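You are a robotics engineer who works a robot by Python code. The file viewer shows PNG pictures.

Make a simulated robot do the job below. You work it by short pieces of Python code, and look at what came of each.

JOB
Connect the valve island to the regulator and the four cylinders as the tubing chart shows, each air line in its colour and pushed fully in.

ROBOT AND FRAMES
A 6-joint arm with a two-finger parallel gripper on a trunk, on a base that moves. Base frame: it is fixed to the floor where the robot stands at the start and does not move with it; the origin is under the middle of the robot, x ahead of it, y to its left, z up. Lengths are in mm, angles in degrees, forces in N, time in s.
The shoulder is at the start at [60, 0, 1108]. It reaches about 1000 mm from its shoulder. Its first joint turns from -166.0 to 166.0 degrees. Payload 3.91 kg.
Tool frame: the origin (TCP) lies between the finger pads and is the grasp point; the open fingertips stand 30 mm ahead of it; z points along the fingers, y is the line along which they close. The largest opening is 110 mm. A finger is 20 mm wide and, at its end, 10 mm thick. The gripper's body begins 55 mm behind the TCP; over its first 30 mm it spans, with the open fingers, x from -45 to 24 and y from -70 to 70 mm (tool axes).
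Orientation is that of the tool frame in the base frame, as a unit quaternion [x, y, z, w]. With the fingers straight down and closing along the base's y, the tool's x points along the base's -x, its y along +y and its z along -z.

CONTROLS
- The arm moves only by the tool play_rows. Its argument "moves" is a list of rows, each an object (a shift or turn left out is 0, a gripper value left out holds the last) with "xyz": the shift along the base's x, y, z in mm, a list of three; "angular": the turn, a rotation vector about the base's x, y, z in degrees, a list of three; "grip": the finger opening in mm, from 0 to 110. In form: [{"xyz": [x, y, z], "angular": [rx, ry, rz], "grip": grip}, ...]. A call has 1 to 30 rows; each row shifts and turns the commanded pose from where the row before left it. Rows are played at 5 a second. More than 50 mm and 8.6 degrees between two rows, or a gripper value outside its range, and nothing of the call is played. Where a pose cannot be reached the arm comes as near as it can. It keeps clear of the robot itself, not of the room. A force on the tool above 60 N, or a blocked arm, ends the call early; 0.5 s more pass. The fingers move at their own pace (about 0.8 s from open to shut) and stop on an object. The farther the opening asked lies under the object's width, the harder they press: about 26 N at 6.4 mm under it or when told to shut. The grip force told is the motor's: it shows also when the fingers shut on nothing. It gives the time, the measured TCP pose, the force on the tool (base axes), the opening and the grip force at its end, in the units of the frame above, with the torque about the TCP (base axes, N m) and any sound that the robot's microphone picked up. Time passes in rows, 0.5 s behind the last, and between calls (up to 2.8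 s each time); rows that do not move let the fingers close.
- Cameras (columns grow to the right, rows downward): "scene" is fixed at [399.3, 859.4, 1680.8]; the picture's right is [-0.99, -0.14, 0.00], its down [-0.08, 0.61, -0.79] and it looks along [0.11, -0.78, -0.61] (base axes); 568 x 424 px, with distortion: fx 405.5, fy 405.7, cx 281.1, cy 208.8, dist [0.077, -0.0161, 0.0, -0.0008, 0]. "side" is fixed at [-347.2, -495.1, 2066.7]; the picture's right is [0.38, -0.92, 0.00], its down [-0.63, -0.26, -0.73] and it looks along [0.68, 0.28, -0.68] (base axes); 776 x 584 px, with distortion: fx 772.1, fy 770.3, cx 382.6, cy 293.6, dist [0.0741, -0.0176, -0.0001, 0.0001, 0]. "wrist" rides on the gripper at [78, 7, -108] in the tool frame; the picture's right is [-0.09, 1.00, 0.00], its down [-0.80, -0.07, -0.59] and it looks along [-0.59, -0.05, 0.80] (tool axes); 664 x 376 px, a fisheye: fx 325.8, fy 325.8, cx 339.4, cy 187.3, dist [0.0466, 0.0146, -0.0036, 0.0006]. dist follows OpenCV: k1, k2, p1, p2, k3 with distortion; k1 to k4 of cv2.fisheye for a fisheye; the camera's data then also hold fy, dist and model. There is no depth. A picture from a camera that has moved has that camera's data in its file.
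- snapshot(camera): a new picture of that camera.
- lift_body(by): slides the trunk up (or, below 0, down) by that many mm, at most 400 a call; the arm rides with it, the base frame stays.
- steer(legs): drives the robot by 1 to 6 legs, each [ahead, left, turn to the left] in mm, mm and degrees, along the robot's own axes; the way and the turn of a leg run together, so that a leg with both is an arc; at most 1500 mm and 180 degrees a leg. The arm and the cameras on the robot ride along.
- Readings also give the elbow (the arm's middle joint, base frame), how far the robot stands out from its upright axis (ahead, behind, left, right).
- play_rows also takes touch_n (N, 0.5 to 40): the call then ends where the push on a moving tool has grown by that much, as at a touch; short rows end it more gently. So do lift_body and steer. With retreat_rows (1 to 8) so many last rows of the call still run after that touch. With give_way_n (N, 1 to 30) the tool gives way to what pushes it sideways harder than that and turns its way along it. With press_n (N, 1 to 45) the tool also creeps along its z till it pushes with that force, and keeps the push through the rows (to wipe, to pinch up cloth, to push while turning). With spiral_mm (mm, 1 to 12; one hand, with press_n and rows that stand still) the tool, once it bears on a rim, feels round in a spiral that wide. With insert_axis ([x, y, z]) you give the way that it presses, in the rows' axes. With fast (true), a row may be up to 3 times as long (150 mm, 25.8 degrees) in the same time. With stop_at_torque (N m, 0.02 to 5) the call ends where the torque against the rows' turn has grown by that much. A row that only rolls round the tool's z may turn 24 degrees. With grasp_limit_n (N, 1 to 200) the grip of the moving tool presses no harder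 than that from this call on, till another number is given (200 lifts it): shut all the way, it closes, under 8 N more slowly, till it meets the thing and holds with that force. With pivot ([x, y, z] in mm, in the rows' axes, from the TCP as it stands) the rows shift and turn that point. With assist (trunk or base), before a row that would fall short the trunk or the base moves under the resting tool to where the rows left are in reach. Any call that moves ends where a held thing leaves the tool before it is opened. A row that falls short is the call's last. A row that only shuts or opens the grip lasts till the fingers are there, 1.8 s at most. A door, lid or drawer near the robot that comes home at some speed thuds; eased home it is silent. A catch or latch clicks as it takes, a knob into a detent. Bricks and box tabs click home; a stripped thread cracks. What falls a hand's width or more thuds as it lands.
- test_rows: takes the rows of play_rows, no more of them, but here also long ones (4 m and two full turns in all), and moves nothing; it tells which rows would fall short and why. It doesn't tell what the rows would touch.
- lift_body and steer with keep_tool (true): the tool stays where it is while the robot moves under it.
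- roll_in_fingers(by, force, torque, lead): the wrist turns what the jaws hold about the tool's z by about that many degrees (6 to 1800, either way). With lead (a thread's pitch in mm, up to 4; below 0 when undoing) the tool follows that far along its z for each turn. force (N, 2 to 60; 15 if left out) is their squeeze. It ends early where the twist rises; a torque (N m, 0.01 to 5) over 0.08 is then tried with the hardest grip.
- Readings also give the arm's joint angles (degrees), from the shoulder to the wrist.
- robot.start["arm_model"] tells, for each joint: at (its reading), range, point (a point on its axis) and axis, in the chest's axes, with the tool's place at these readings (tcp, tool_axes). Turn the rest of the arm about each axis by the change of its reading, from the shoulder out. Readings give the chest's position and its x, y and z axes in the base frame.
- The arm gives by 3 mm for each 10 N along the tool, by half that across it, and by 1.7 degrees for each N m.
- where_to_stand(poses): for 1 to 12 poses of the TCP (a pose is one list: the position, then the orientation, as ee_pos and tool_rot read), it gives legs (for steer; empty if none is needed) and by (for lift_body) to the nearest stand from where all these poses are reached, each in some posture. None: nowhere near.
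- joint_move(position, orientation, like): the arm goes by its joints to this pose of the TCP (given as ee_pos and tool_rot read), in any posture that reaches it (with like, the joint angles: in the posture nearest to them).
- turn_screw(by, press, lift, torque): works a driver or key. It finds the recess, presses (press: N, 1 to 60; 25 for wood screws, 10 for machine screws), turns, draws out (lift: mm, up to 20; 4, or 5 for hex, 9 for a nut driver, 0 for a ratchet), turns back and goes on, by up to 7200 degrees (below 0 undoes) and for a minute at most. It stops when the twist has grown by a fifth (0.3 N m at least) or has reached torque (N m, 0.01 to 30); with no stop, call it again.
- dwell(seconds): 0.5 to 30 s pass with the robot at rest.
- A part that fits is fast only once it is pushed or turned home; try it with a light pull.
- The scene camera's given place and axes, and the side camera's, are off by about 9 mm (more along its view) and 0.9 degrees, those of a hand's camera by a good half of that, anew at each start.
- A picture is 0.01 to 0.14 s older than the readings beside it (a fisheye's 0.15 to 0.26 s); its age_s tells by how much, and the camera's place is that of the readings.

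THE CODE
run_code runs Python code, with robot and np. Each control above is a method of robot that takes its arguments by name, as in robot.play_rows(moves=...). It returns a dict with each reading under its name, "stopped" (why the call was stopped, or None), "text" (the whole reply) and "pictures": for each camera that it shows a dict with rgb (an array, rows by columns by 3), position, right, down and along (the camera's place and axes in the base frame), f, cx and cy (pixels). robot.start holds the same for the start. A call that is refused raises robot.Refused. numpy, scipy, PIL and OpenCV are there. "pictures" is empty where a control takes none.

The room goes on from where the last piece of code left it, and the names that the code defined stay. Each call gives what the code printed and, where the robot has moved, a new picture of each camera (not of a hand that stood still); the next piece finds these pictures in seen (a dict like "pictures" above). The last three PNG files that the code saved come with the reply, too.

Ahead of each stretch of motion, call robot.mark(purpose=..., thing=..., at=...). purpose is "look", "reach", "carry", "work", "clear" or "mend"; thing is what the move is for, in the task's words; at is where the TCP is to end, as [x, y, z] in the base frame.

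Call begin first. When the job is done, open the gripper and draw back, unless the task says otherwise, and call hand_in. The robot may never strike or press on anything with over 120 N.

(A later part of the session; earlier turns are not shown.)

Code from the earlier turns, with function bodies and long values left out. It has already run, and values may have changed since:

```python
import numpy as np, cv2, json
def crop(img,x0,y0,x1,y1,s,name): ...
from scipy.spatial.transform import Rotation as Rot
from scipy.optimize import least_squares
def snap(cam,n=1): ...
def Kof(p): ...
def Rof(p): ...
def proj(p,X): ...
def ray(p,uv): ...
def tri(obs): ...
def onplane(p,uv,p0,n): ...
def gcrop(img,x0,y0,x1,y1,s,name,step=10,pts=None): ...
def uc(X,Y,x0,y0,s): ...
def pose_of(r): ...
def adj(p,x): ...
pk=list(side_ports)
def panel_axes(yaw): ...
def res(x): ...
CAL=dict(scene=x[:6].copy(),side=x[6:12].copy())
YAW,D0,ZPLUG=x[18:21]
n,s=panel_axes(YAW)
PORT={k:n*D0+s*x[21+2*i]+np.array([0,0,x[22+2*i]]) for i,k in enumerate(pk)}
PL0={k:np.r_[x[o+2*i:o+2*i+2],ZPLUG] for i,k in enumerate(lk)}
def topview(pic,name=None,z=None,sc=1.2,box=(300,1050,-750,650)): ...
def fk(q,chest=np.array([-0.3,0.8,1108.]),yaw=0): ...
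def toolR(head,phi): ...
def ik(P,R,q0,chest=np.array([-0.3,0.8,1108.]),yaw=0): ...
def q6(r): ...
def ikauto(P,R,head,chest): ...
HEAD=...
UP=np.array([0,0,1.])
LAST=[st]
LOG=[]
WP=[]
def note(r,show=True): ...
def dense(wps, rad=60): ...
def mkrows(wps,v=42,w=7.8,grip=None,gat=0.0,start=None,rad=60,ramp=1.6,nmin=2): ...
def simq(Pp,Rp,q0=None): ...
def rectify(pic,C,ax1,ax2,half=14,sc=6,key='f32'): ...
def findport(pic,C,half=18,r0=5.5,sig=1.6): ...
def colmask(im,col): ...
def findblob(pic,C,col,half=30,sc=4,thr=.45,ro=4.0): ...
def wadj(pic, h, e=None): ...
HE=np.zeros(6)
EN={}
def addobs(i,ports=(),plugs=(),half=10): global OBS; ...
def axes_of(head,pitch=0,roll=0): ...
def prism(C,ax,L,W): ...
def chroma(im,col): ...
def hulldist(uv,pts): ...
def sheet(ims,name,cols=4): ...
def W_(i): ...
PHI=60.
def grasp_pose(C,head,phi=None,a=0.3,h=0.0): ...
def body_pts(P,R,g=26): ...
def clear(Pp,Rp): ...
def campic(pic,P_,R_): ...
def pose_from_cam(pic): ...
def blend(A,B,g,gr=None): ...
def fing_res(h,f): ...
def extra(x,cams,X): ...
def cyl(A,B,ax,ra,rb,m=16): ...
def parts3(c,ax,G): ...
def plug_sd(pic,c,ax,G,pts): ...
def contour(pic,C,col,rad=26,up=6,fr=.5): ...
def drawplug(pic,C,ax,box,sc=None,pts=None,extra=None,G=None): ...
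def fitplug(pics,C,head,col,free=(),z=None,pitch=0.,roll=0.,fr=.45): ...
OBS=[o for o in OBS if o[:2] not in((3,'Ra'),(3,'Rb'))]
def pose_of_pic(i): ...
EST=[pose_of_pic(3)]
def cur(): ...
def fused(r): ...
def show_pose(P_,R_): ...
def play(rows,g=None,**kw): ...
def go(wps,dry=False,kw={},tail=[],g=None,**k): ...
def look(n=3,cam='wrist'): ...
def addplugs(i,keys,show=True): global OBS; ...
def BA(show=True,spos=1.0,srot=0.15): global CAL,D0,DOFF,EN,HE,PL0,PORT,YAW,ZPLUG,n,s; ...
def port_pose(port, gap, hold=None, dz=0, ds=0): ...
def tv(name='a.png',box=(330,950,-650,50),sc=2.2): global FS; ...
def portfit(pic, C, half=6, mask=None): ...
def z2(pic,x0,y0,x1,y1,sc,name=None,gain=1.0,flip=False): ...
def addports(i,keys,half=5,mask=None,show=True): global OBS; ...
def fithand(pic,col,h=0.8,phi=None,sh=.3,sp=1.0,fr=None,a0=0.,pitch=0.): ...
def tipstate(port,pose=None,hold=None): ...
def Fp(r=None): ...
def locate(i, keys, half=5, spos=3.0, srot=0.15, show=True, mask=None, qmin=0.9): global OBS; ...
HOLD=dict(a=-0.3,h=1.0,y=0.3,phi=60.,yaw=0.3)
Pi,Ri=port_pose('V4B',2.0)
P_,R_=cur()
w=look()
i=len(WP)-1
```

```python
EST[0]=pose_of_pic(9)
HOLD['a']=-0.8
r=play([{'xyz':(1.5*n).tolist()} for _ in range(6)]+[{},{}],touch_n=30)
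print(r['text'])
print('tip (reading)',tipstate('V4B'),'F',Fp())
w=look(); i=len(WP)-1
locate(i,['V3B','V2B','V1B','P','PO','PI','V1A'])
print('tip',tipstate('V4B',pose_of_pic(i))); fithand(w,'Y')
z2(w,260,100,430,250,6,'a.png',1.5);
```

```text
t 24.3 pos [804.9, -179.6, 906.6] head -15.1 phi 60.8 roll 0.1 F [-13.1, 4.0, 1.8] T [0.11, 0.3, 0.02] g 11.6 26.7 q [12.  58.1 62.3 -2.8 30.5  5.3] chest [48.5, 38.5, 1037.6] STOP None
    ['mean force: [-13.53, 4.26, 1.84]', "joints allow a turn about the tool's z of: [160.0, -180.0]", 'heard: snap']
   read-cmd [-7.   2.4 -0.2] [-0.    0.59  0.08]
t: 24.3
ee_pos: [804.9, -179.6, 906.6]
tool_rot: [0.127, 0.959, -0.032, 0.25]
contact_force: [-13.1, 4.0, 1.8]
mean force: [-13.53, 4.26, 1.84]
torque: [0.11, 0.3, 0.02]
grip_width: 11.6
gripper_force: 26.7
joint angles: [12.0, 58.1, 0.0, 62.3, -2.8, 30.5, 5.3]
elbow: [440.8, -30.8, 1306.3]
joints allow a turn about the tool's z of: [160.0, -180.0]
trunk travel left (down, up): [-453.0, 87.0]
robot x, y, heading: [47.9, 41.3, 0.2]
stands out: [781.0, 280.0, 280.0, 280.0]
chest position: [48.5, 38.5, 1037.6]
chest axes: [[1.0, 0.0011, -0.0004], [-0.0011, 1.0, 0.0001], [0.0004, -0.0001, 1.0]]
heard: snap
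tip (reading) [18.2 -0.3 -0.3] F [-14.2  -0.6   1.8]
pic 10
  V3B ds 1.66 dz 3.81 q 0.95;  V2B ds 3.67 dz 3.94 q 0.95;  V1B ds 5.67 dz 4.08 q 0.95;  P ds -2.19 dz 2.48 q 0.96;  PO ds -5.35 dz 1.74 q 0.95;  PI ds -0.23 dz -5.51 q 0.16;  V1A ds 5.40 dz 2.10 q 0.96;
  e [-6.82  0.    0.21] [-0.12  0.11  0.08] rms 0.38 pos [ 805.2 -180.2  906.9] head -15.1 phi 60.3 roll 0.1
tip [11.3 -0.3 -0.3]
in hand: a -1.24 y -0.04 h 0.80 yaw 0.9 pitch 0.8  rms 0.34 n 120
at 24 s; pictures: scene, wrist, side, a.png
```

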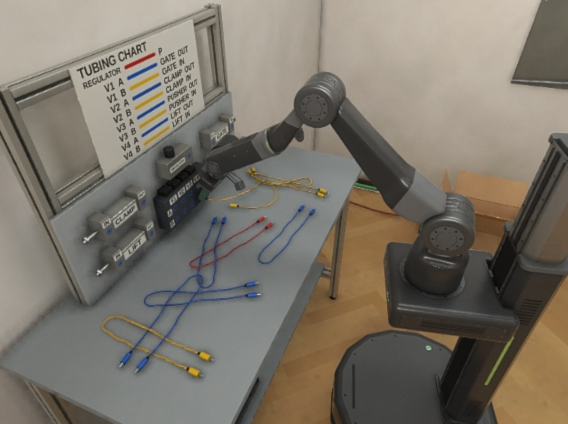

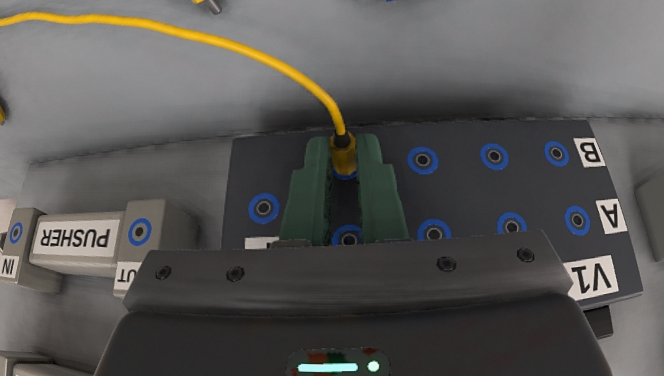

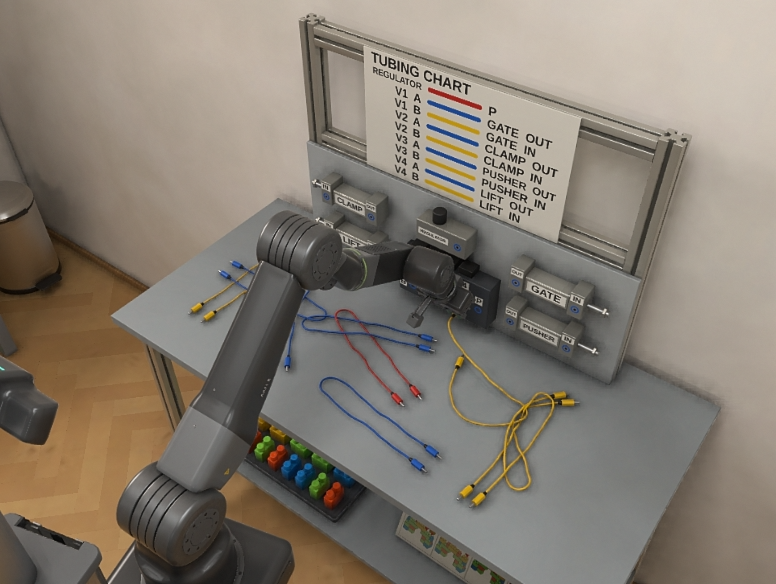

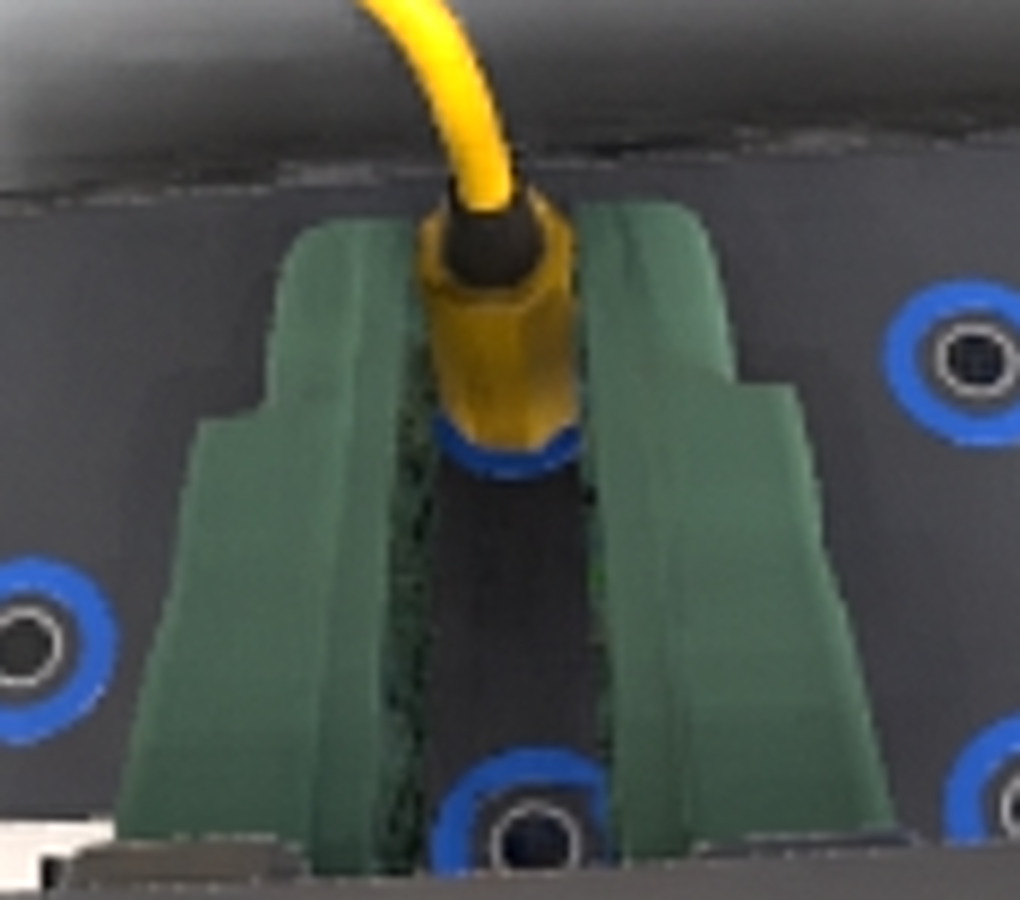

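```python
EST[0]=pose_of_pic(10); Pin=cur()[0].copy()
r=note(robot.play_rows(moves=[{'xyz':(-3*n).tolist()} for _ in range(3)]+[{},{}]))
print('F',Fp(),'moved',((fused(r)[0]-Pin)@n).round(1))
w=look(); i=len(WP)-1
locate(i,['V3B','V2B','V1B','P','PO','V1A'])
print('tip',tipstate('V4B',pose_of_pic(i))); fithand(w,'Y')
def reanchor(i):
    WP[i]=campic(WP[i],*blend(WP[i]['raw'][0],WP[i]['raw'][1],.5)); EN.pop(i,None)
for j in range(4,len(WP)): reanchor(j)
OBS=[o for o in OBS if o[0] not in(10,)]
BA(spos=.7,srot=.15)
print('tip',tipstate('V4B',pose_of_pic(i)))
```

```text
t 25.4 pos [804.6, -178.0, 905.5] head -15.1 phi 59.6 roll 0.1 F [4.8, -0.4, -0.5] T [0.01, -0.1, 0.05] g 11.6 26.0 q [11.9 57.5 63.9 -3.2 28.2  5.5] chest [51.5, 39.4, 1036.8] STOP None
    ['mean force: [4.79, -0.64, 0.26]', "joints allow a turn about the tool's z of: [160.0, -180.0]"]
F [ 4.8 -0.6  0.3] moved -1.2
pic 11
  V3B ds 0.10 dz 0.27 q 0.99;  V2B ds 0.23 dz 0.32 q 0.98;  V1B ds 0.36 dz 0.34 q 0.97;  P ds -0.22 dz 0.21 q 0.99;  PO ds -0.42 dz 0.16 q 0.99;  V1A ds 0.64 dz 0.44 q 0.99;
  e [-0.6   0.01 -0.18] [-0.05 -0.04  0.02] rms 0.38 pos [ 804.7 -180.   906.8] head -15.0 phi 60.2 roll 0.1
tip [10.8 -0.3 -0.3]
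in hand: a -1.07 y 0.01 h 0.81 yaw 0.9 pitch 1.2  rms 0.32 n 239
rms {'prior': 0.72, 'side': 0.58, 'scene': 0.85, 0: 0.49, 1: 0.39, 2: 0.32, 4: 0.28, 3: 0.78, 6: 0.14, 7: 0.08, 8: 0.11, 9: 0.1, 11: 0.19, 'grid': 0.17, 'ft': 0.32, 'extra': 0.62}
HE [-2.16 -0.97 -5.32 -0.12 -0.11  0.53] +- [0.29 0.47 0.57 0.11 0.09 0.06]
yaw,D0,zplug,doff [-14.84 851.86 828.21  -0.2   -0.47] [0.09 0.54 0.59 0.26 0.6 ]
 noise 2 [ 0.35 -0.11  0.15  0.06  0.02 -0.02]
 noise 3 [-0.69  0.14 -0.09  0.51  0.07 -0.14]
 noise 4 [-0.07  0.05  1.1   0.12 -0.02  0.11]
 noise 6 [ 0.02  0.25 -0.56 -0.05  0.11  0.05]
 noise 7 [ 0.15 -0.    0.24 -0.03 -0.03  0.04]
 noise 8 [ 0.3  -0.42  0.22 -0.05 -0.03  0.  ]
 noise 9 [ 0.7  -0.32 -0.3  -0.06  0.03  0.01]
 noise 11 [-0.12 -0.6   0.1  -0.06  0.03  0.01]
V4B [ 832.1 -185.6  880.5] [1.3 0.6]
tip [10.  -0.3  0.5]
at 25 s; pictures: scene, wrist, side
```

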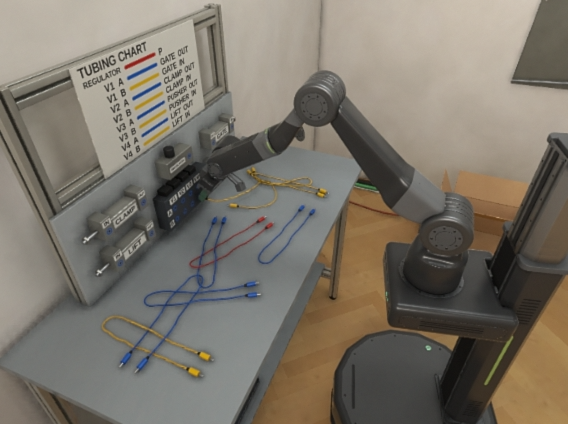

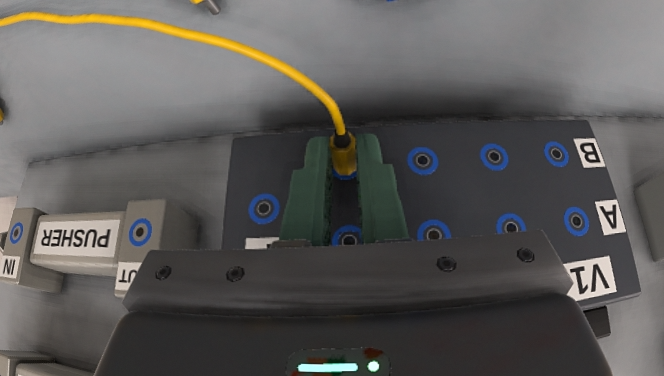

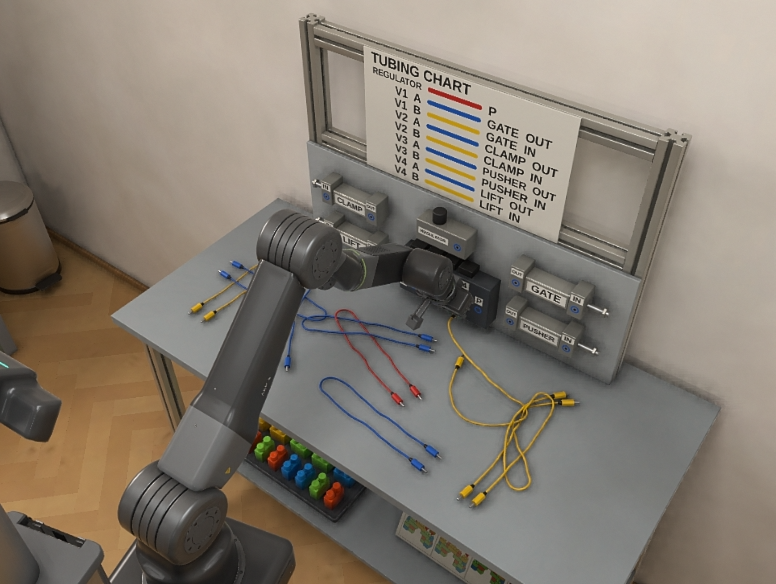

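```python
x,_=fithand(WP[11],'Y',h=.5)
print(tipstate('V4B',pose_of_pic(11),dict(a=x[0],h=x[2],y=0,phi=60,yaw=0)))
Pc,Rc=pose_of_pic(11); EST[0]=(Pc-2*n,Rc)
DONE={'V4B':'Y2a'}
def hover_of(C,head,back=45,phi=None,h=-.3):
    Pg,Rg=grasp_pose(C,head,phi,h=h); return Pg-back*Rg[:,2],Rg
def release(g=22):
    robot.mark(purpose='clear',thing='air line end, plugged in',at=(cur()[0]-50*cur()[1][:,2]).round().tolist())
    r=note(robot.play_rows(moves=[{'grip':g}]),show=False); print('released',r['grip_width'],Fp())
HEAD.update(B3a=-92.4,B3b=-89.5)
Ph,Rh=hover_of(PL0['B3a'],HEAD['B3a'])
P_,R_=cur()
wps=[(P_-55*R_[:,2],R_,25),(Ph-35*Rh[:,2]-15*n,toolR(-80,60),30),(Ph,Rh)]
go(wps,dry=True,v=35)
release()
robot.mark(purpose='reach',thing='blue air line for V4 A, first end',at=grasp_pose(PL0['B3a'],HEAD['B3a'])[0].round().tolist())
go(wps,v=35,tail=[{},{}])
w=look()
f=fitplug([w],PL0['B3a'],HEAD['B3a'],'B',fr=.35); print(f['x'].round(2),f['rms'],PL0['B3a'].round(1))
f2=fitplug([w],PL0['B3b'],HEAD['B3b'],'B',fr=.35); print(f2['x'].round(2),f2['rms'],PL0['B3b'].round(1))
sheet(f['ims']+f2['ims'],'a.png')
```

```text
in hand: a -0.75 y 0.00 h 0.50 yaw 1.0 pitch 1.0  rms 0.33 n 239
[10.1  0.1 -0. ]
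13 rows; q min [ -3.  51.  58. -39.  28.   6.   0.] max [ 12.  64.  75.  -4.  65. 111.   0.] end [ -2.  64.  58. -33.  65. 111.   0.] dq [ 2.  4.  5. 10.  5. 17.  0.] clear of face plane 7, lowest 39.7 over table
released 21.9 [ 0.6  0.2 -0.1]
t 30.7 pos [769.2, -95.2, 892.4] head -92.4 phi 59.9 roll 0.1 F [0.7, -0.1, -0.5] T [-0.02, -0.03, 0.03] g 21.9 0.0 q [ -1.9  63.7  58.2 -33.5  64.8 110.8] chest [51.6, 40.5, 1037.5] STOP None
    ['mean force: [0.08, 0.07, -0.28]', "joints allow a turn about the tool's z of: [60.0, -280.0]"]
   read-cmd [-2.6  0.1 -0.5] [-0.1  -0.06 -0.02]
pic 12
[ 771.8  -131.32  -92.75] 0.3046106475545314 [ 770.3 -132.5  828.2]
[ 741.26 -137.02  -89.74] 0.2617834557649517 [ 739.8 -138.5  828.2]
at 31 s; pictures: scene, wrist, side, a.png
```

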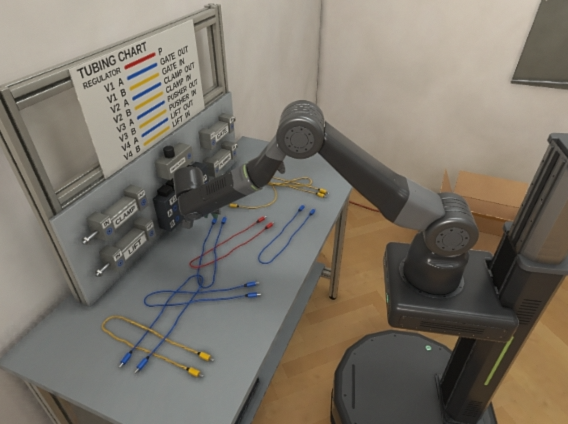

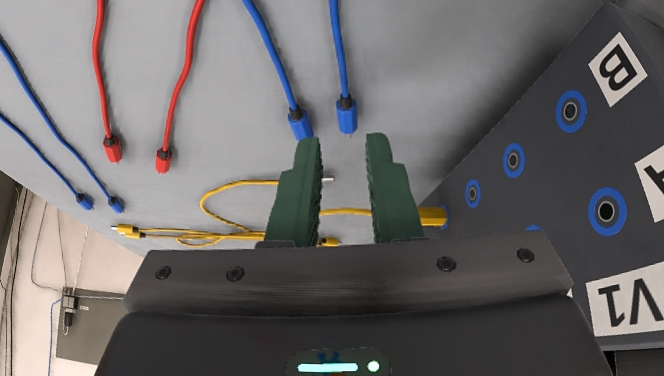

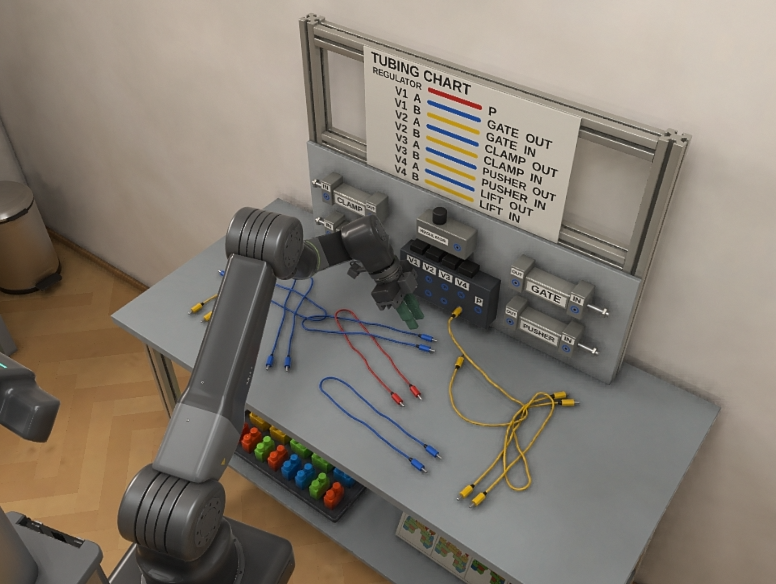

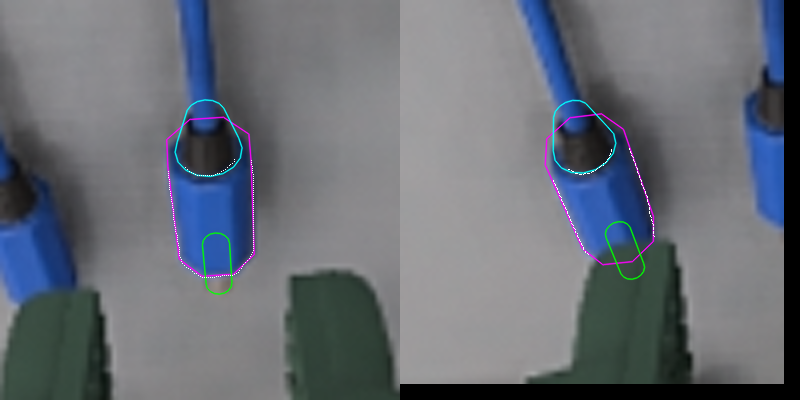

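```python
FR={'R':.25,'B':.35,'Y':.45}
def descend(C,head,col,phi=None,touch=None,a=0.3,h=-.3,via=None,close=True):
    global HOLD
    phi=PHI if phi is None else phi
    Pg,Rg=grasp_pose(C,head,phi,a=a,h=h); P_,R_=cur(); back=(Pg-P_)@Rg[:,2]
    wps=via or [(Pg-0.5*back*Rg[:,2],Rg,15)]
    kw=dict(touch_n=touch) if touch else {}
    r=go(wps+[(Pg,Rg)],v=16,kw=kw,tail=[{}]+([{'grip':0}] if close and not touch else []),ramp=1.4)
    if r['stopped']: return r
    if touch and close: r=play([{'grip':0}])
    if close: held(col,phi,-h)
    return r
def held(col,phi,h0):
    global HOLD
    w=look(); M=fused(LAST[0]); hr=ZPLUG-(M[0]+30*M[1][:,2])[2]
    h=h0+0.35*(hr-h0); print('h by plan %.1f by reading %.1f'%(h0,hr))
    x,im=fithand(w,col,h=h,phi=phi); HOLD=dict(a=x[0],h=x[2],y=0.,phi=phi,yaw=0.,col=col,x0=x)
    sheet([im,z2(w,260,90,430,250,3,None,1.3)],'a.png')
i=len(WP)-1; locate(i,['V1B','V2B','V3B','V1A'],spos=1.5); EST[0]=pose_of_pic(i); w=W_(i)
f=fitplug([w],PL0['B3a'],HEAD['B3a'],'B',fr=.35); print(f['x'].round(2),f['rms'],PL0['B3a'].round(1))
descend(f['C'],f['head'],'B');
```

```text
V1B ds 0.95 dz 0.77 q 0.99;  V2B ds 0.78 dz 0.70 q 0.98;  V3B ds 0.64 dz 0.56 q 0.94;  V1A ds 1.00 dz 0.55 q 1.00;
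  e [-0.44 -1.25 -0.47] [-0.04  0.03  0.02] rms 0.18 pos [770.8 -94.  892.3] head -92.4 phi 59.9 roll -0.0
[ 771.73 -129.59  -92.72] 0.2936538658025652 [ 770.3 -132.5  828.2]
t 32.8 pos [773.6, -117.4, 853.1] head -93.1 phi 59.8 roll -0.2 F [0.6, -0.4, 0.7] T [-0.02, 0.04, 0.0] g 11.9 25.9 q [  0.1  67.6  57.  -34.5  62.  111.3] chest [51.7, 40.4, 1037.5] STOP None
    ['mean force: [0.0, 0.2, -0.11]', "joints allow a turn about the tool's z of: [60.0, -280.0]"]
   read-cmd [ 1.2 -2.5 -0.8] [-0.15  0.19 -0.34]
pic 13
h by plan 0.3 by reading 1.0
in hand: a -3.24 y 0.01 h 0.61 yaw 0.2 pitch 1.7  rms 0.40 n 162
at 33 s; pictures: scene, wrist, side, a.png
```

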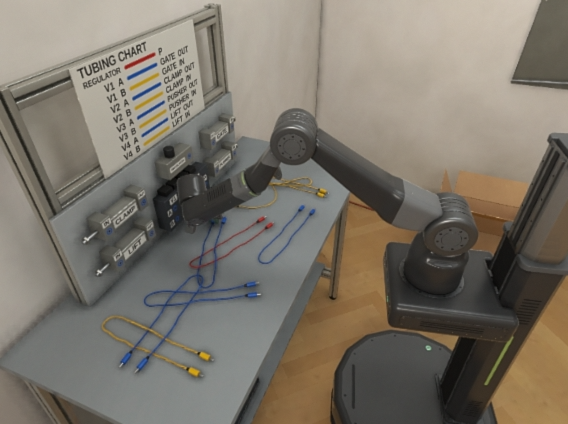

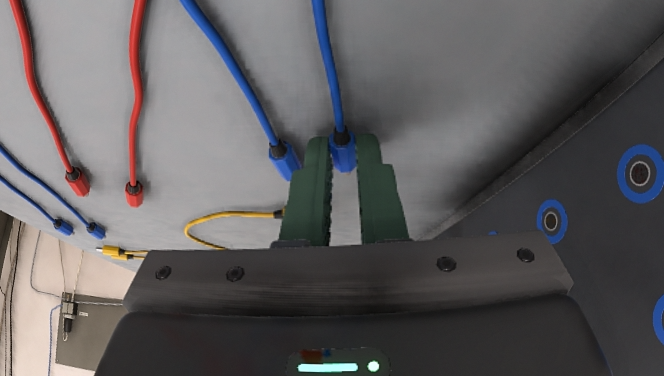

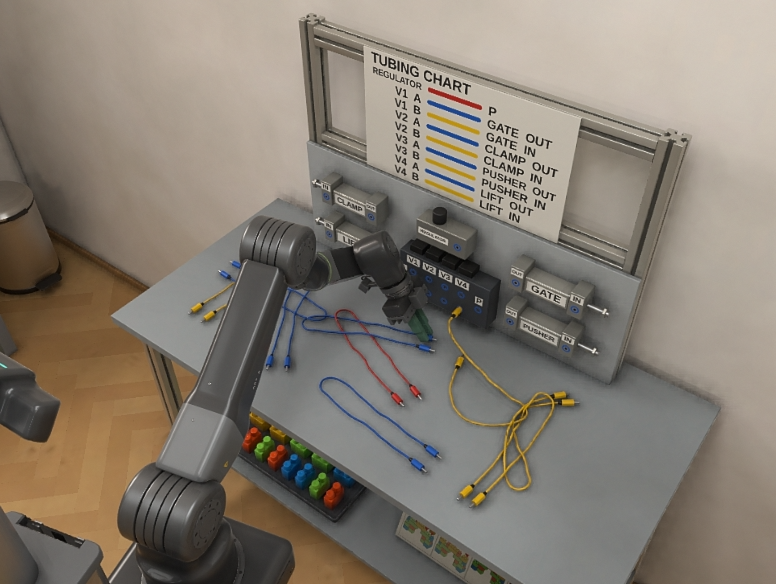

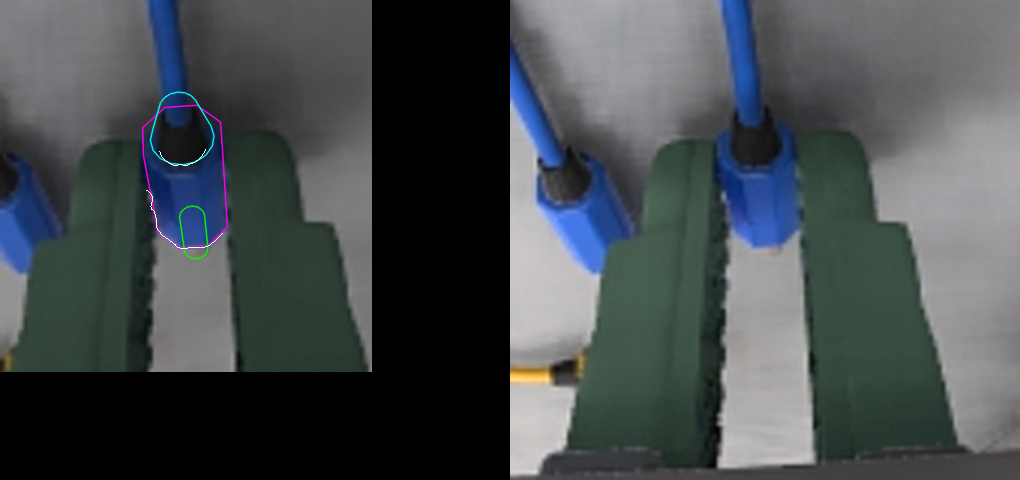

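```python
CMD=[fused(LAST[0])]; ROWLOG=[]
def cur(): return CMD[0]
def true(): return EST[0]
def play(rows,g=None,**kw):
    P_,R_=cur(); pts=[P_]; Rs=[R_]
    for row in rows:
        P_=P_+np.array(row.get('xyz',[0,0,0.])); R_=Rot.from_rotvec(np.radians(row.get('angular',[0,0,0.]))).as_matrix()@R_; pts.append(P_); Rs.append(R_)
    r=note(robot.play_rows(moves=rows,**kw)); M=fused(r); F=np.linalg.norm(r.get('mean force',r['contact_force']))
    if r['stopped']:
        best=None
        for a,b,Ra in zip(pts[:-1],pts[1:],Rs[1:]):
            d=b-a; t=np.clip((M[0]-a)@d/max(d@d,1e-9),0,1); c=a+t*d
            if best is None or np.linalg.norm(c-M[0])<best[0]: best=(np.linalg.norm(c-M[0]),c,Ra)
        P_,R_=best[1:]
        if best[0]>5: P_,R_=M
    e=M[0]-P_; print('   read-cmd (n,s,z)',np.array([e@n,e@s,e[2]]).round(1),np.degrees(Rot.from_matrix(M[1]@R_.T).as_rotvec()).round(2))
    ROWLOG.append((rows,(P_,R_),M,r['stopped']))
    if 'press_n' in kw or 'give_way_n' in kw or (np.linalg.norm(e)>6 and F<3): CMD[0]=M; EST[0]=M
    elif F>2: CMD[0]=(P_,R_); EST[0]=M
    else: CMD[0]=blend((P_,R_),M,.2 if g is None else g); EST[0]=blend((P_,R_),M,.8)
    return r
def look(n=3,cam='wrist'):
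    q=snap(cam,n)
    if cam!='wrist': return adj(q,CAL[cam])
    raw=(pose_of(LAST[0]),pose_from_cam(q)); q=campic(q,*true()); q['raw']=raw; q['grip']=LAST[0]['grip_width']; WP.append(q); print('pic',len(WP)-1)
    return W_(len(WP)-1)
robot.mark(purpose='mend',thing='blue air line for V4 A, first end',at=cur()[0].round().tolist())
u=axes_of(-93)[0]
play([{'grip':18},{'xyz':(-2*u).tolist()},{'xyz':(-2*u+.3*UP).tolist()},{},{'grip':0}])
held('B',60,.5)
```

```text
t 34.9 pos [772.4, -112.0, 854.8] head -93.1 phi 60.0 roll 0.2 F [0.2, -0.3, -0.1] T [0.0, -0.02, 0.0] g 11.8 25.9 q [ -0.3  67.3  57.5 -34.5  61.7 111.9] chest [51.7, 40.5, 1037.5] STOP None
    ['mean force: [-0.08, 0.08, 0.09]', "joints allow a turn about the tool's z of: [60.0, -280.0]"]
   read-cmd (n,s,z) [-1.7 -1.   1.4] [ 0.13 -0.34  0.  ]
pic 14
h by plan 0.5 by reading -0.6
in hand: a -0.02 y 0.27 h 0.09 yaw 0.9 pitch 1.5  rms 0.28 n 164
at 35 s; pictures: scene, wrist, side, a.png
```

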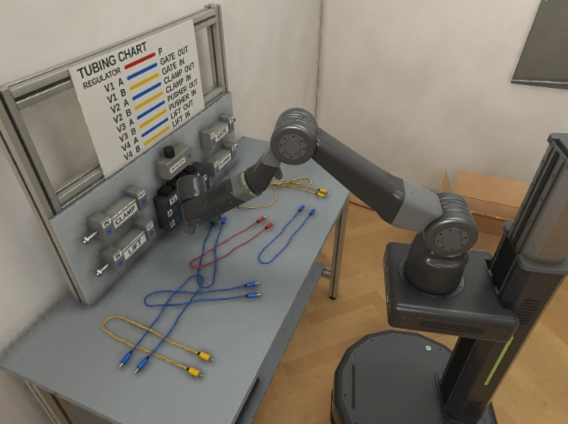

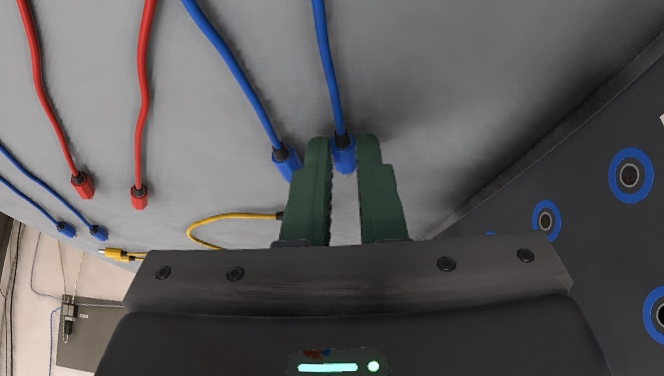

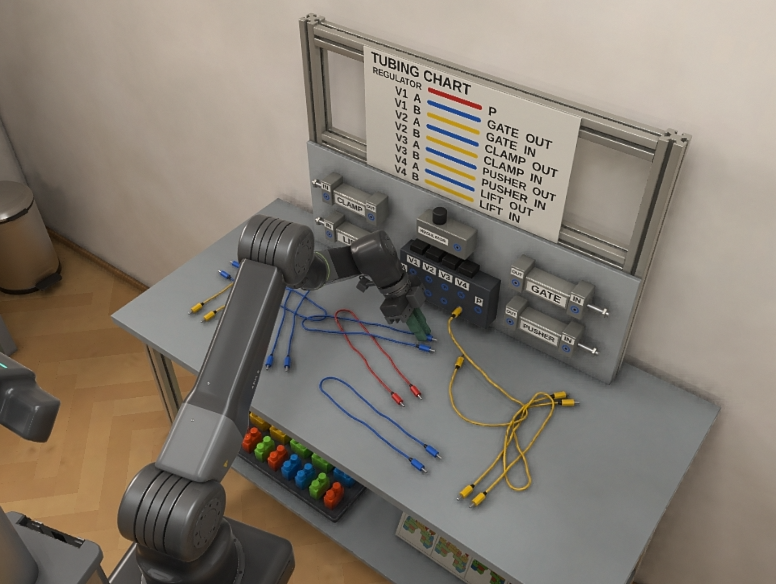

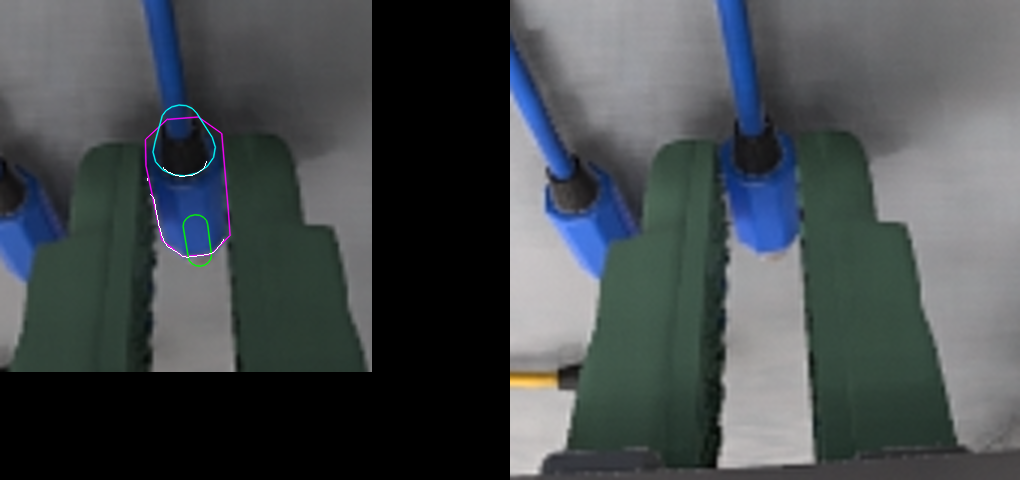

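```python
i=len(WP)-1; locate(i,['V1B','V2B'],spos=.7); P_,R_=pose_of_pic(i); h=ZPLUG-(P_+30*R_[:,2])[2]; print('h',h)
x,_=fithand(WP[i],'B',h=h); HOLD.update(a=x[0],h=x[2])
def carry_wps(port,mid=(),gap=14,pre=35,dzpre=6):
    Pi,Ri=port_pose(port,gap); return list(mid)+[(Pi-pre*n+dzpre*UP,Ri,30),(Pi,Ri)]
P_,R_=cur()
wps=carry_wps('V4A',[(P_+55*UP-14*n,toolR(-85,60),40)],pre=25)
go(wps,dry=True,v=32)
robot.mark(purpose='carry',thing='blue air line to V4 A',at=port_pose('V4A',-12)[0].round().tolist())
go(wps,v=32,tail=[{}])
w=look(); i=len(WP)-1
gcrop(w['rgb'],200,90,480,250,5,'a.png',step=0,pts=proj(w,list(PORT.values())))
```

```text
V1B ds 0.45 dz -0.77 q 0.99;  V2B ds 0.62 dz -0.92 q 0.80;
  e [ 0.28 -0.2   0.54] [-0.03 -0.04  0.03] rms 0.13 pos [ 773.1 -112.2  855.1] head -93.0 phi 59.9 roll 0.1
h -0.9439189866899369
in hand: a 1.95 y 0.16 h -0.94 yaw 0.9 pitch 2.0  rms 0.27 n 164
13 rows; q min [ -0.  49.  57. -39.  27.   5.   0.] max [ 12.  68.  77.  -3.  62. 112.   0.] end [12. 51. 68. -3. 30.  5.  0.] dq [ 2.  4.  4. 10.  5. 17.  0.] clear of face plane 8, lowest 0.5 over table
t 38.0 pos [779.2, -169.6, 950.5] head -14.7 phi 60.4 roll 0.5 F [-0.9, -0.2, -0.5] T [0.01, 0.0, -0.04] g 11.8 26.0 q [11.9 51.1 68.  -2.1 31.2  4.6] chest [51.4, 40.0, 1037.6] STOP None
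    ["joints allow a turn about the tool's z of: [160.0, -170.0]"]
   read-cmd (n,s,z) [-0.2 -1.9  1.2] [0.54 0.26 0.11]
pic 15
at 38 s; pictures: scene, wrist, side, a.png
```

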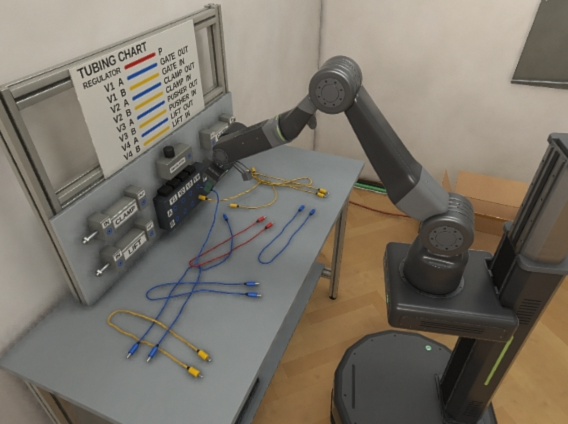

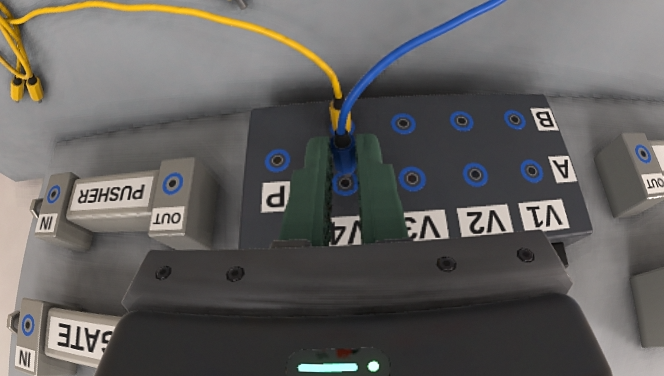

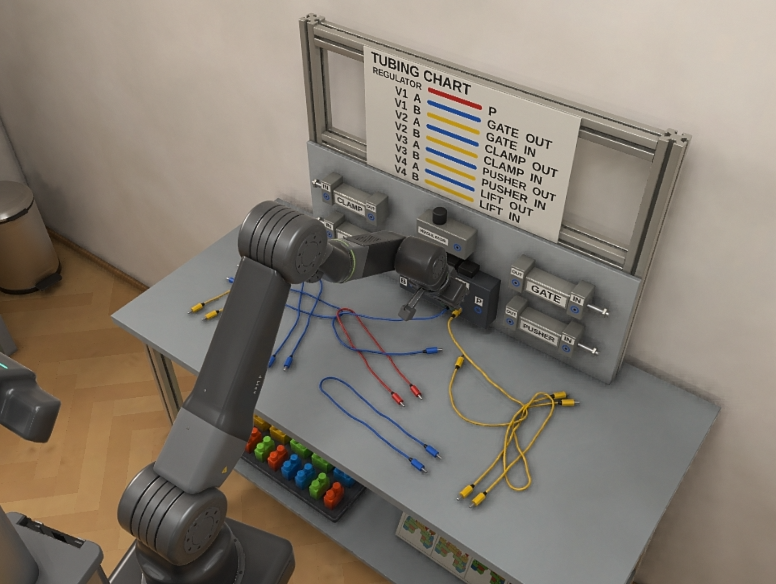

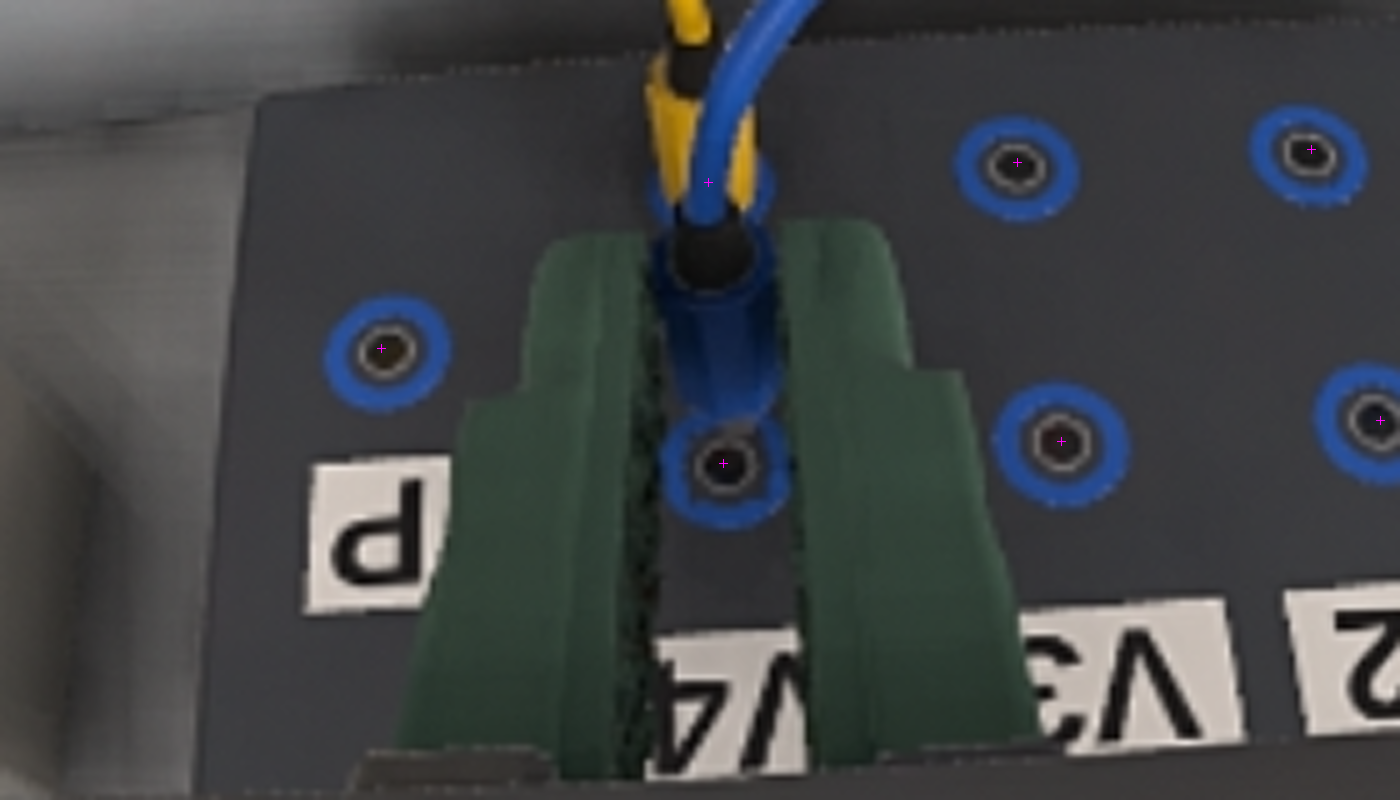

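```python
def visible(pic,exclude=()):
    out=[]
    for k in pk:
        if k in DONE or k in exclude: continue
        uv=proj(pic,PORT[k])[0]; d=PORT[k]-pic['position']; dist=np.linalg.norm(d); rp=9*326/dist
        if d@n<.45*dist or dist>450: continue
        u,v=uv; lim=247-(u-235)*.055 if 135<u<570 else (300 if 85<u<620 else 376)
        if not(rp<u<664-rp and rp<v<lim-rp): continue
        if v>128-rp and (272-rp*.3<u<333 or 357<u<410+rp*.3): continue
        if 333<=u<=357 and 128-rp<v<182 and LAST[0]['grip_width']<14: continue
        out.append(k)
    return out
def fix(port=None,keys=None,g=.3,show=True,spos=.8):
    i=len(WP)-1; keys=keys or visible(W_(i))
    ims=locate(i,keys,spos=spos,show=show); EST[0]=pose_of_pic(i)
    if g: CMD[0]=blend(CMD[0],EST[0],g)
    if port: print('  tip in/right/up',tipstate(port,EST[0]),' commanded',tipstate(port,CMD[0]))
    return ims
def close_in(port,gap=2.5,keys=None):
    robot.mark(purpose='work',thing='air line into '+NAMES[port],at=port_pose(port,-12)[0].round().tolist())
    r=go([port_pose(port,gap+4)+(3,),port_pose(port,gap)],v=5,ramp=1.0,tail=[{}],kw=dict(touch_n=6))
    w=look(); fix(port,keys,g=0); return w
NAMES=dict(CI='CLAMP IN',CO='CLAMP OUT',LI='LIFT IN',LO='LIFT OUT',GI='GATE IN',GO='GATE OUT',PI='PUSHER IN',PO='PUSHER OUT',REG='the regulator',P='P',**{f'V{i}{c}':f'V{i} {c}' for i in range(1,5) for c in 'AB'})
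x,_=fithand(WP[14],'B',h=-.6); HOLD.update(a=x[0],h=x[2])
x,im=fithand(WP[15],'B',h=-.6)
fix('V4A',g=.3)
w=close_in('V4A')
sheet([im,z2(w,260,100,430,250,4,None,1.5)],'a.png')
```

```text
in hand: a 1.30 y 0.20 h -0.60 yaw 1.0 pitch 1.8  rms 0.27 n 164
in hand: a 2.77 y 0.23 h -0.67 yaw 0.9 pitch 3.1  rms 0.96 n 160
  LO ds 3.05 dz 0.51 q 0.96;  V1A ds 1.10 dz 0.35 q 0.97;  V2A ds 0.52 dz 0.36 q 0.98;  V4A ds -0.39 dz 0.14 q 0.80;  V1B ds 1.19 dz 0.87 q 0.95;  V2B ds 0.63 dz 0.84 q 0.96;  GI ds -2.16 dz -0.41 q 0.97;  PO ds -1.49 dz 0.41 q 0.98;  PI ds -2.43 dz 0.32 q 0.95;
  e [-1.87  0.71  0.7 ] [0.05 0.03 0.11] rms 0.29 pos [ 777.2 -169.9  950.9] head -14.6 phi 60.4 roll 0.4
  tip in/right/up [-16.9  -1.4   1.6]  commanded [-15.4  -0.7   0.8]
t 39.3 pos [789.7, -175.0, 948.9] head -14.9 phi 60.2 roll 0.0 F [0.7, 0.4, 0.1] T [0.01, 0.02, -0.02] g 11.8 25.6 q [11.9 52.6 65.6 -2.7 32.   4.8] chest [51.4, 40.0, 1037.6] STOP None
    ["joints allow a turn about the tool's z of: [160.0, -170.0]"]
   read-cmd (n,s,z) [-0.8  0.6 -0.1] [ 0.08  0.18 -0.02]
pic 16
  V1A ds 0.01 dz 0.60 q 0.97;  V2A ds -0.09 dz 0.59 q 0.97;  V3A ds -0.13 dz 0.48 q 0.98;  V1B ds 0.06 dz 0.73 q 0.95;  V2B ds -0.05 dz 0.60 q 0.96;  V3B ds -0.14 dz 0.51 q 0.96;  GI ds 0.67 dz 0.13 q 0.97;  PO ds -0.12 dz 0.12 q 0.99;  PI ds 0.19 dz -0.24 q 0.96;
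  e [ 0.03  0.27 -0.14] [-0.06  0.09  0.08] rms 0.21 pos [ 789.8 -175.1  948.6] head -14.8 phi 60.2 roll -0.1
  tip in/right/up [-3.3  0.6 -0.5]  commanded [-2.7  0.1 -0. ]
at 39 s; pictures: scene, wrist, side, a.png
```

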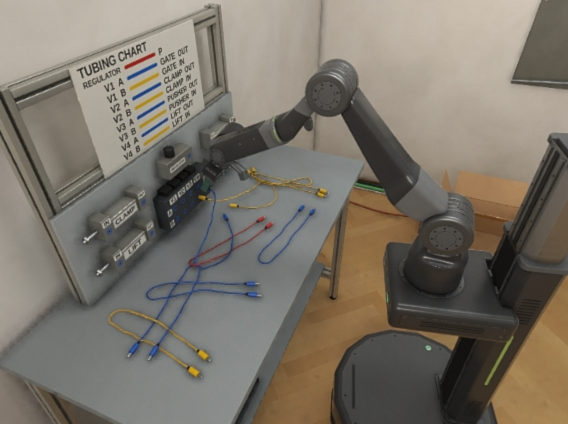

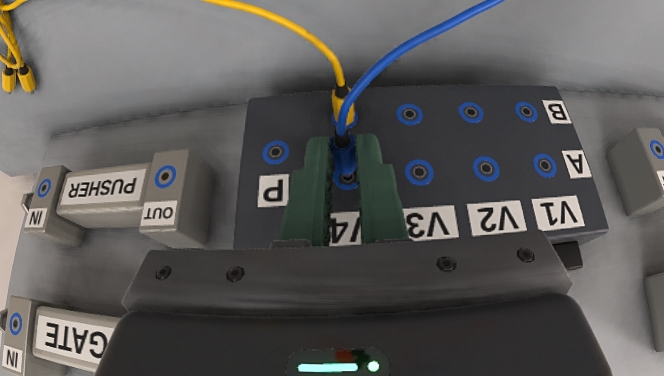

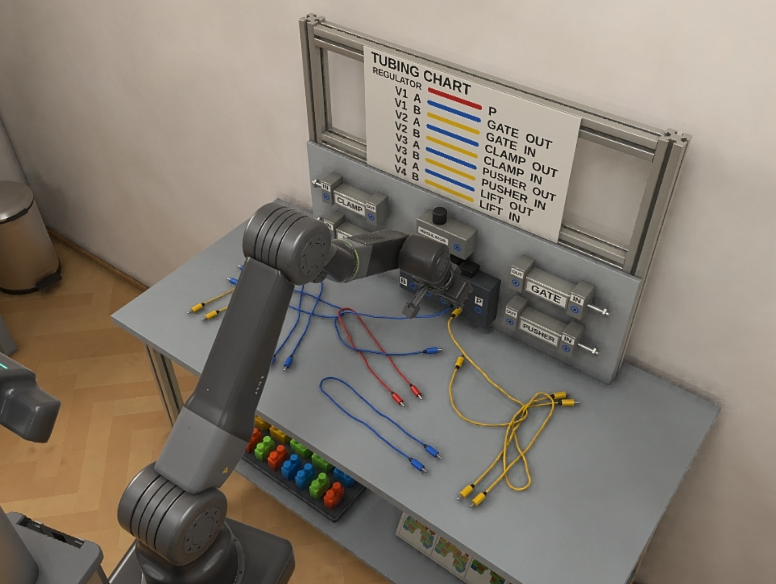

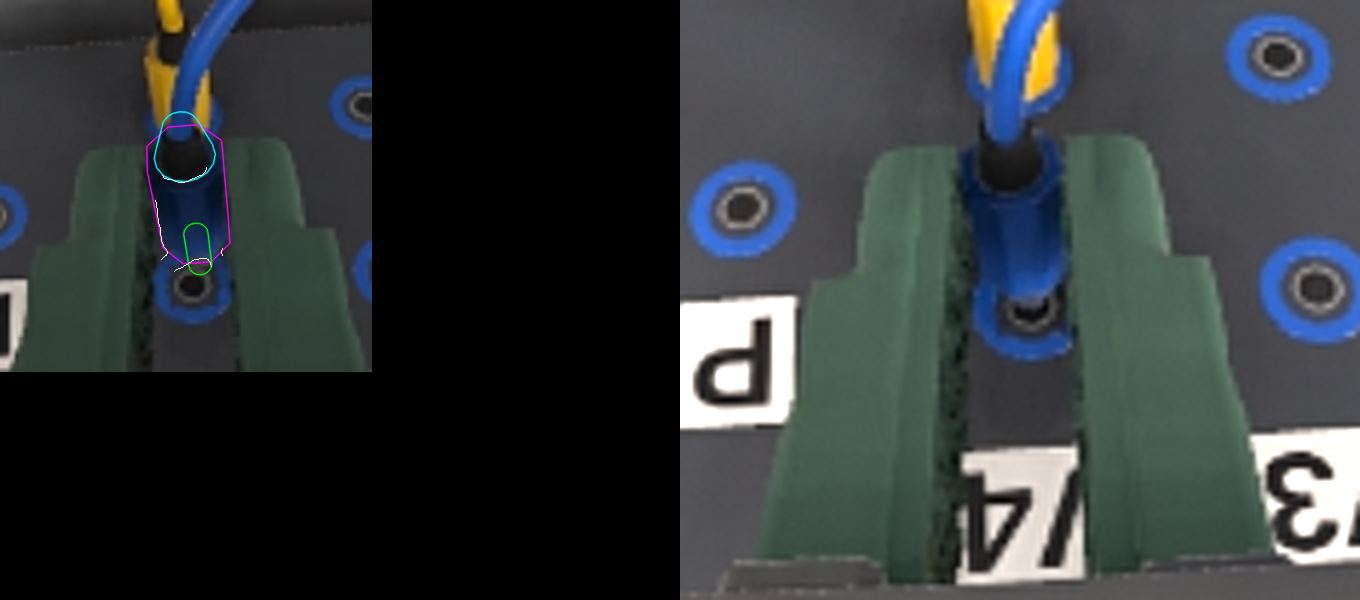

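```python
def feed(port,k=.7,touch=7,depth=6.):
    t=tipstate(port,true()); c=tipstate(port,cur()); P_,R_=cur(); cor=-k*(t[1]*s+t[2]*UP)
    L=depth-c[0]
    r=go([(P_+cor+1.0*n,R_,.5),(P_+cor+L*n,R_)],v=3.2,ramp=.6,kw=dict(touch_n=touch))
    print('  fed: tip',tipstate(port,true()),'cmd',tipstate(port,cur()),'F',Fp()); return r
def press(port,to=18.,back=9.5):
    c=tipstate(port,cur())[0]; L=to-c; m=max(2,int(np.ceil(L/3)))
    r=play([{'xyz':(L/m*n).tolist()} for _ in range(m)]+[{}],touch_n=32)
    heard=[l for l in r['text'].split('\n') if l.startswith('heard')]
    print('  pressed: tip',tipstate(port,true()),'cmd',tipstate(port,cur()),'F',Fp(),heard); return r,heard
def pull(port,to=7.5):
    c=tipstate(port,cur())[0]; L=to-c; m=max(2,int(np.ceil(abs(L)/4)))
    r=play([{'xyz':(L/m*n).tolist()} for _ in range(m)]+[{},{}])
    w=look(); fix(port,g=0,show=False,spos=1.5); print('  pulled: F',Fp(),[l for l in r['text'].split('\n') if l.startswith('heard')])
    z2(w,260,100,430,250,5,'a.png',1.5); return r
def insert(port):
    r=feed(port)
    if r['stopped'] and tipstate(port,true())[0]<3.5:
        w=look(); fix(port,g=0); z2(w,260,100,430,250,5,'a.png',1.5); print('MISSED'); return False
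    r,heard=press(port)
    if not heard:
        w=look(); fix(port,g=0); z2(w,260,100,430,250,5,'a.png',1.5); print('NO SNAP'); return False
    r=pull(port); ok=Fp()[0]>2.5 and tipstate(port,true())[0]>9
    print('HOLDS' if ok else 'CHECK'); return ok
insert('V4A')
```

```text
t 40.4 pos [794.7, -176.8, 948.9] head -14.7 phi 60.5 roll -0.0 F [-6.4, 0.7, 0.3] T [0.06, 0.19, -0.04] g 11.8 25.7 q [11.9 53.4 63.6 -2.7 33.6  4.8] chest [51.4, 39.0, 1038.7] STOP None
    ["joints allow a turn about the tool's z of: [160.0, -170.0]"]
   read-cmd (n,s,z) [-4.1  1.4 -0.4] [0.08 0.51 0.1 ]
  fed: tip [ 1.7  1.  -0.5] cmd [ 6.  -0.3  0.3] F [-6.4  1.   0.3]
t 41.6 pos [803.4, -177.2, 949.6] head -14.8 phi 61.6 roll -0.0 F [-17.5, 6.0, 2.2] T [0.18, 0.46, 0.01] g 11.7 26.2 q [12.  54.7 60.9 -2.3 36.   4.4] chest [49.6, 39.4, 1037.2] STOP None
    ["joints allow a turn about the tool's z of: [160.0, -170.0]", 'heard: snap']
   read-cmd (n,s,z) [-7.6 -0.5  0.3] [0.36 1.53 0.01]
  pressed: tip [ 9.7 -0.8 -0.5] cmd [18.  -0.3  0.3] F [-18.5  -1.3   2.2] ['heard: snap']
t 42.7 pos [802.5, -177.7, 948.6] head -14.7 phi 60.1 roll 0.0 F [5.2, 0.2, -1.5] T [0.04, -0.07, 0.03] g 11.8 25.7 q [12.  53.7 62.9 -2.5 33.3  4.6] chest [51.9, 39.2, 1038.6] STOP None
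    ['mean force: [4.79, 0.32, -1.31]', "joints allow a turn about the tool's z of: [160.0, -170.0]"]
   read-cmd (n,s,z) [ 2.2  0.2 -0.7] [0.02 0.04 0.1 ]
pic 17
  tip in/right/up [10.  -0.1  0.6]  commanded [ 7.5 -0.3  0.3]
  pulled: F [ 4.5 -1.5 -1.3] []
HOLDS
at 43 s; pictures: scene, wrist, side, a.png
```

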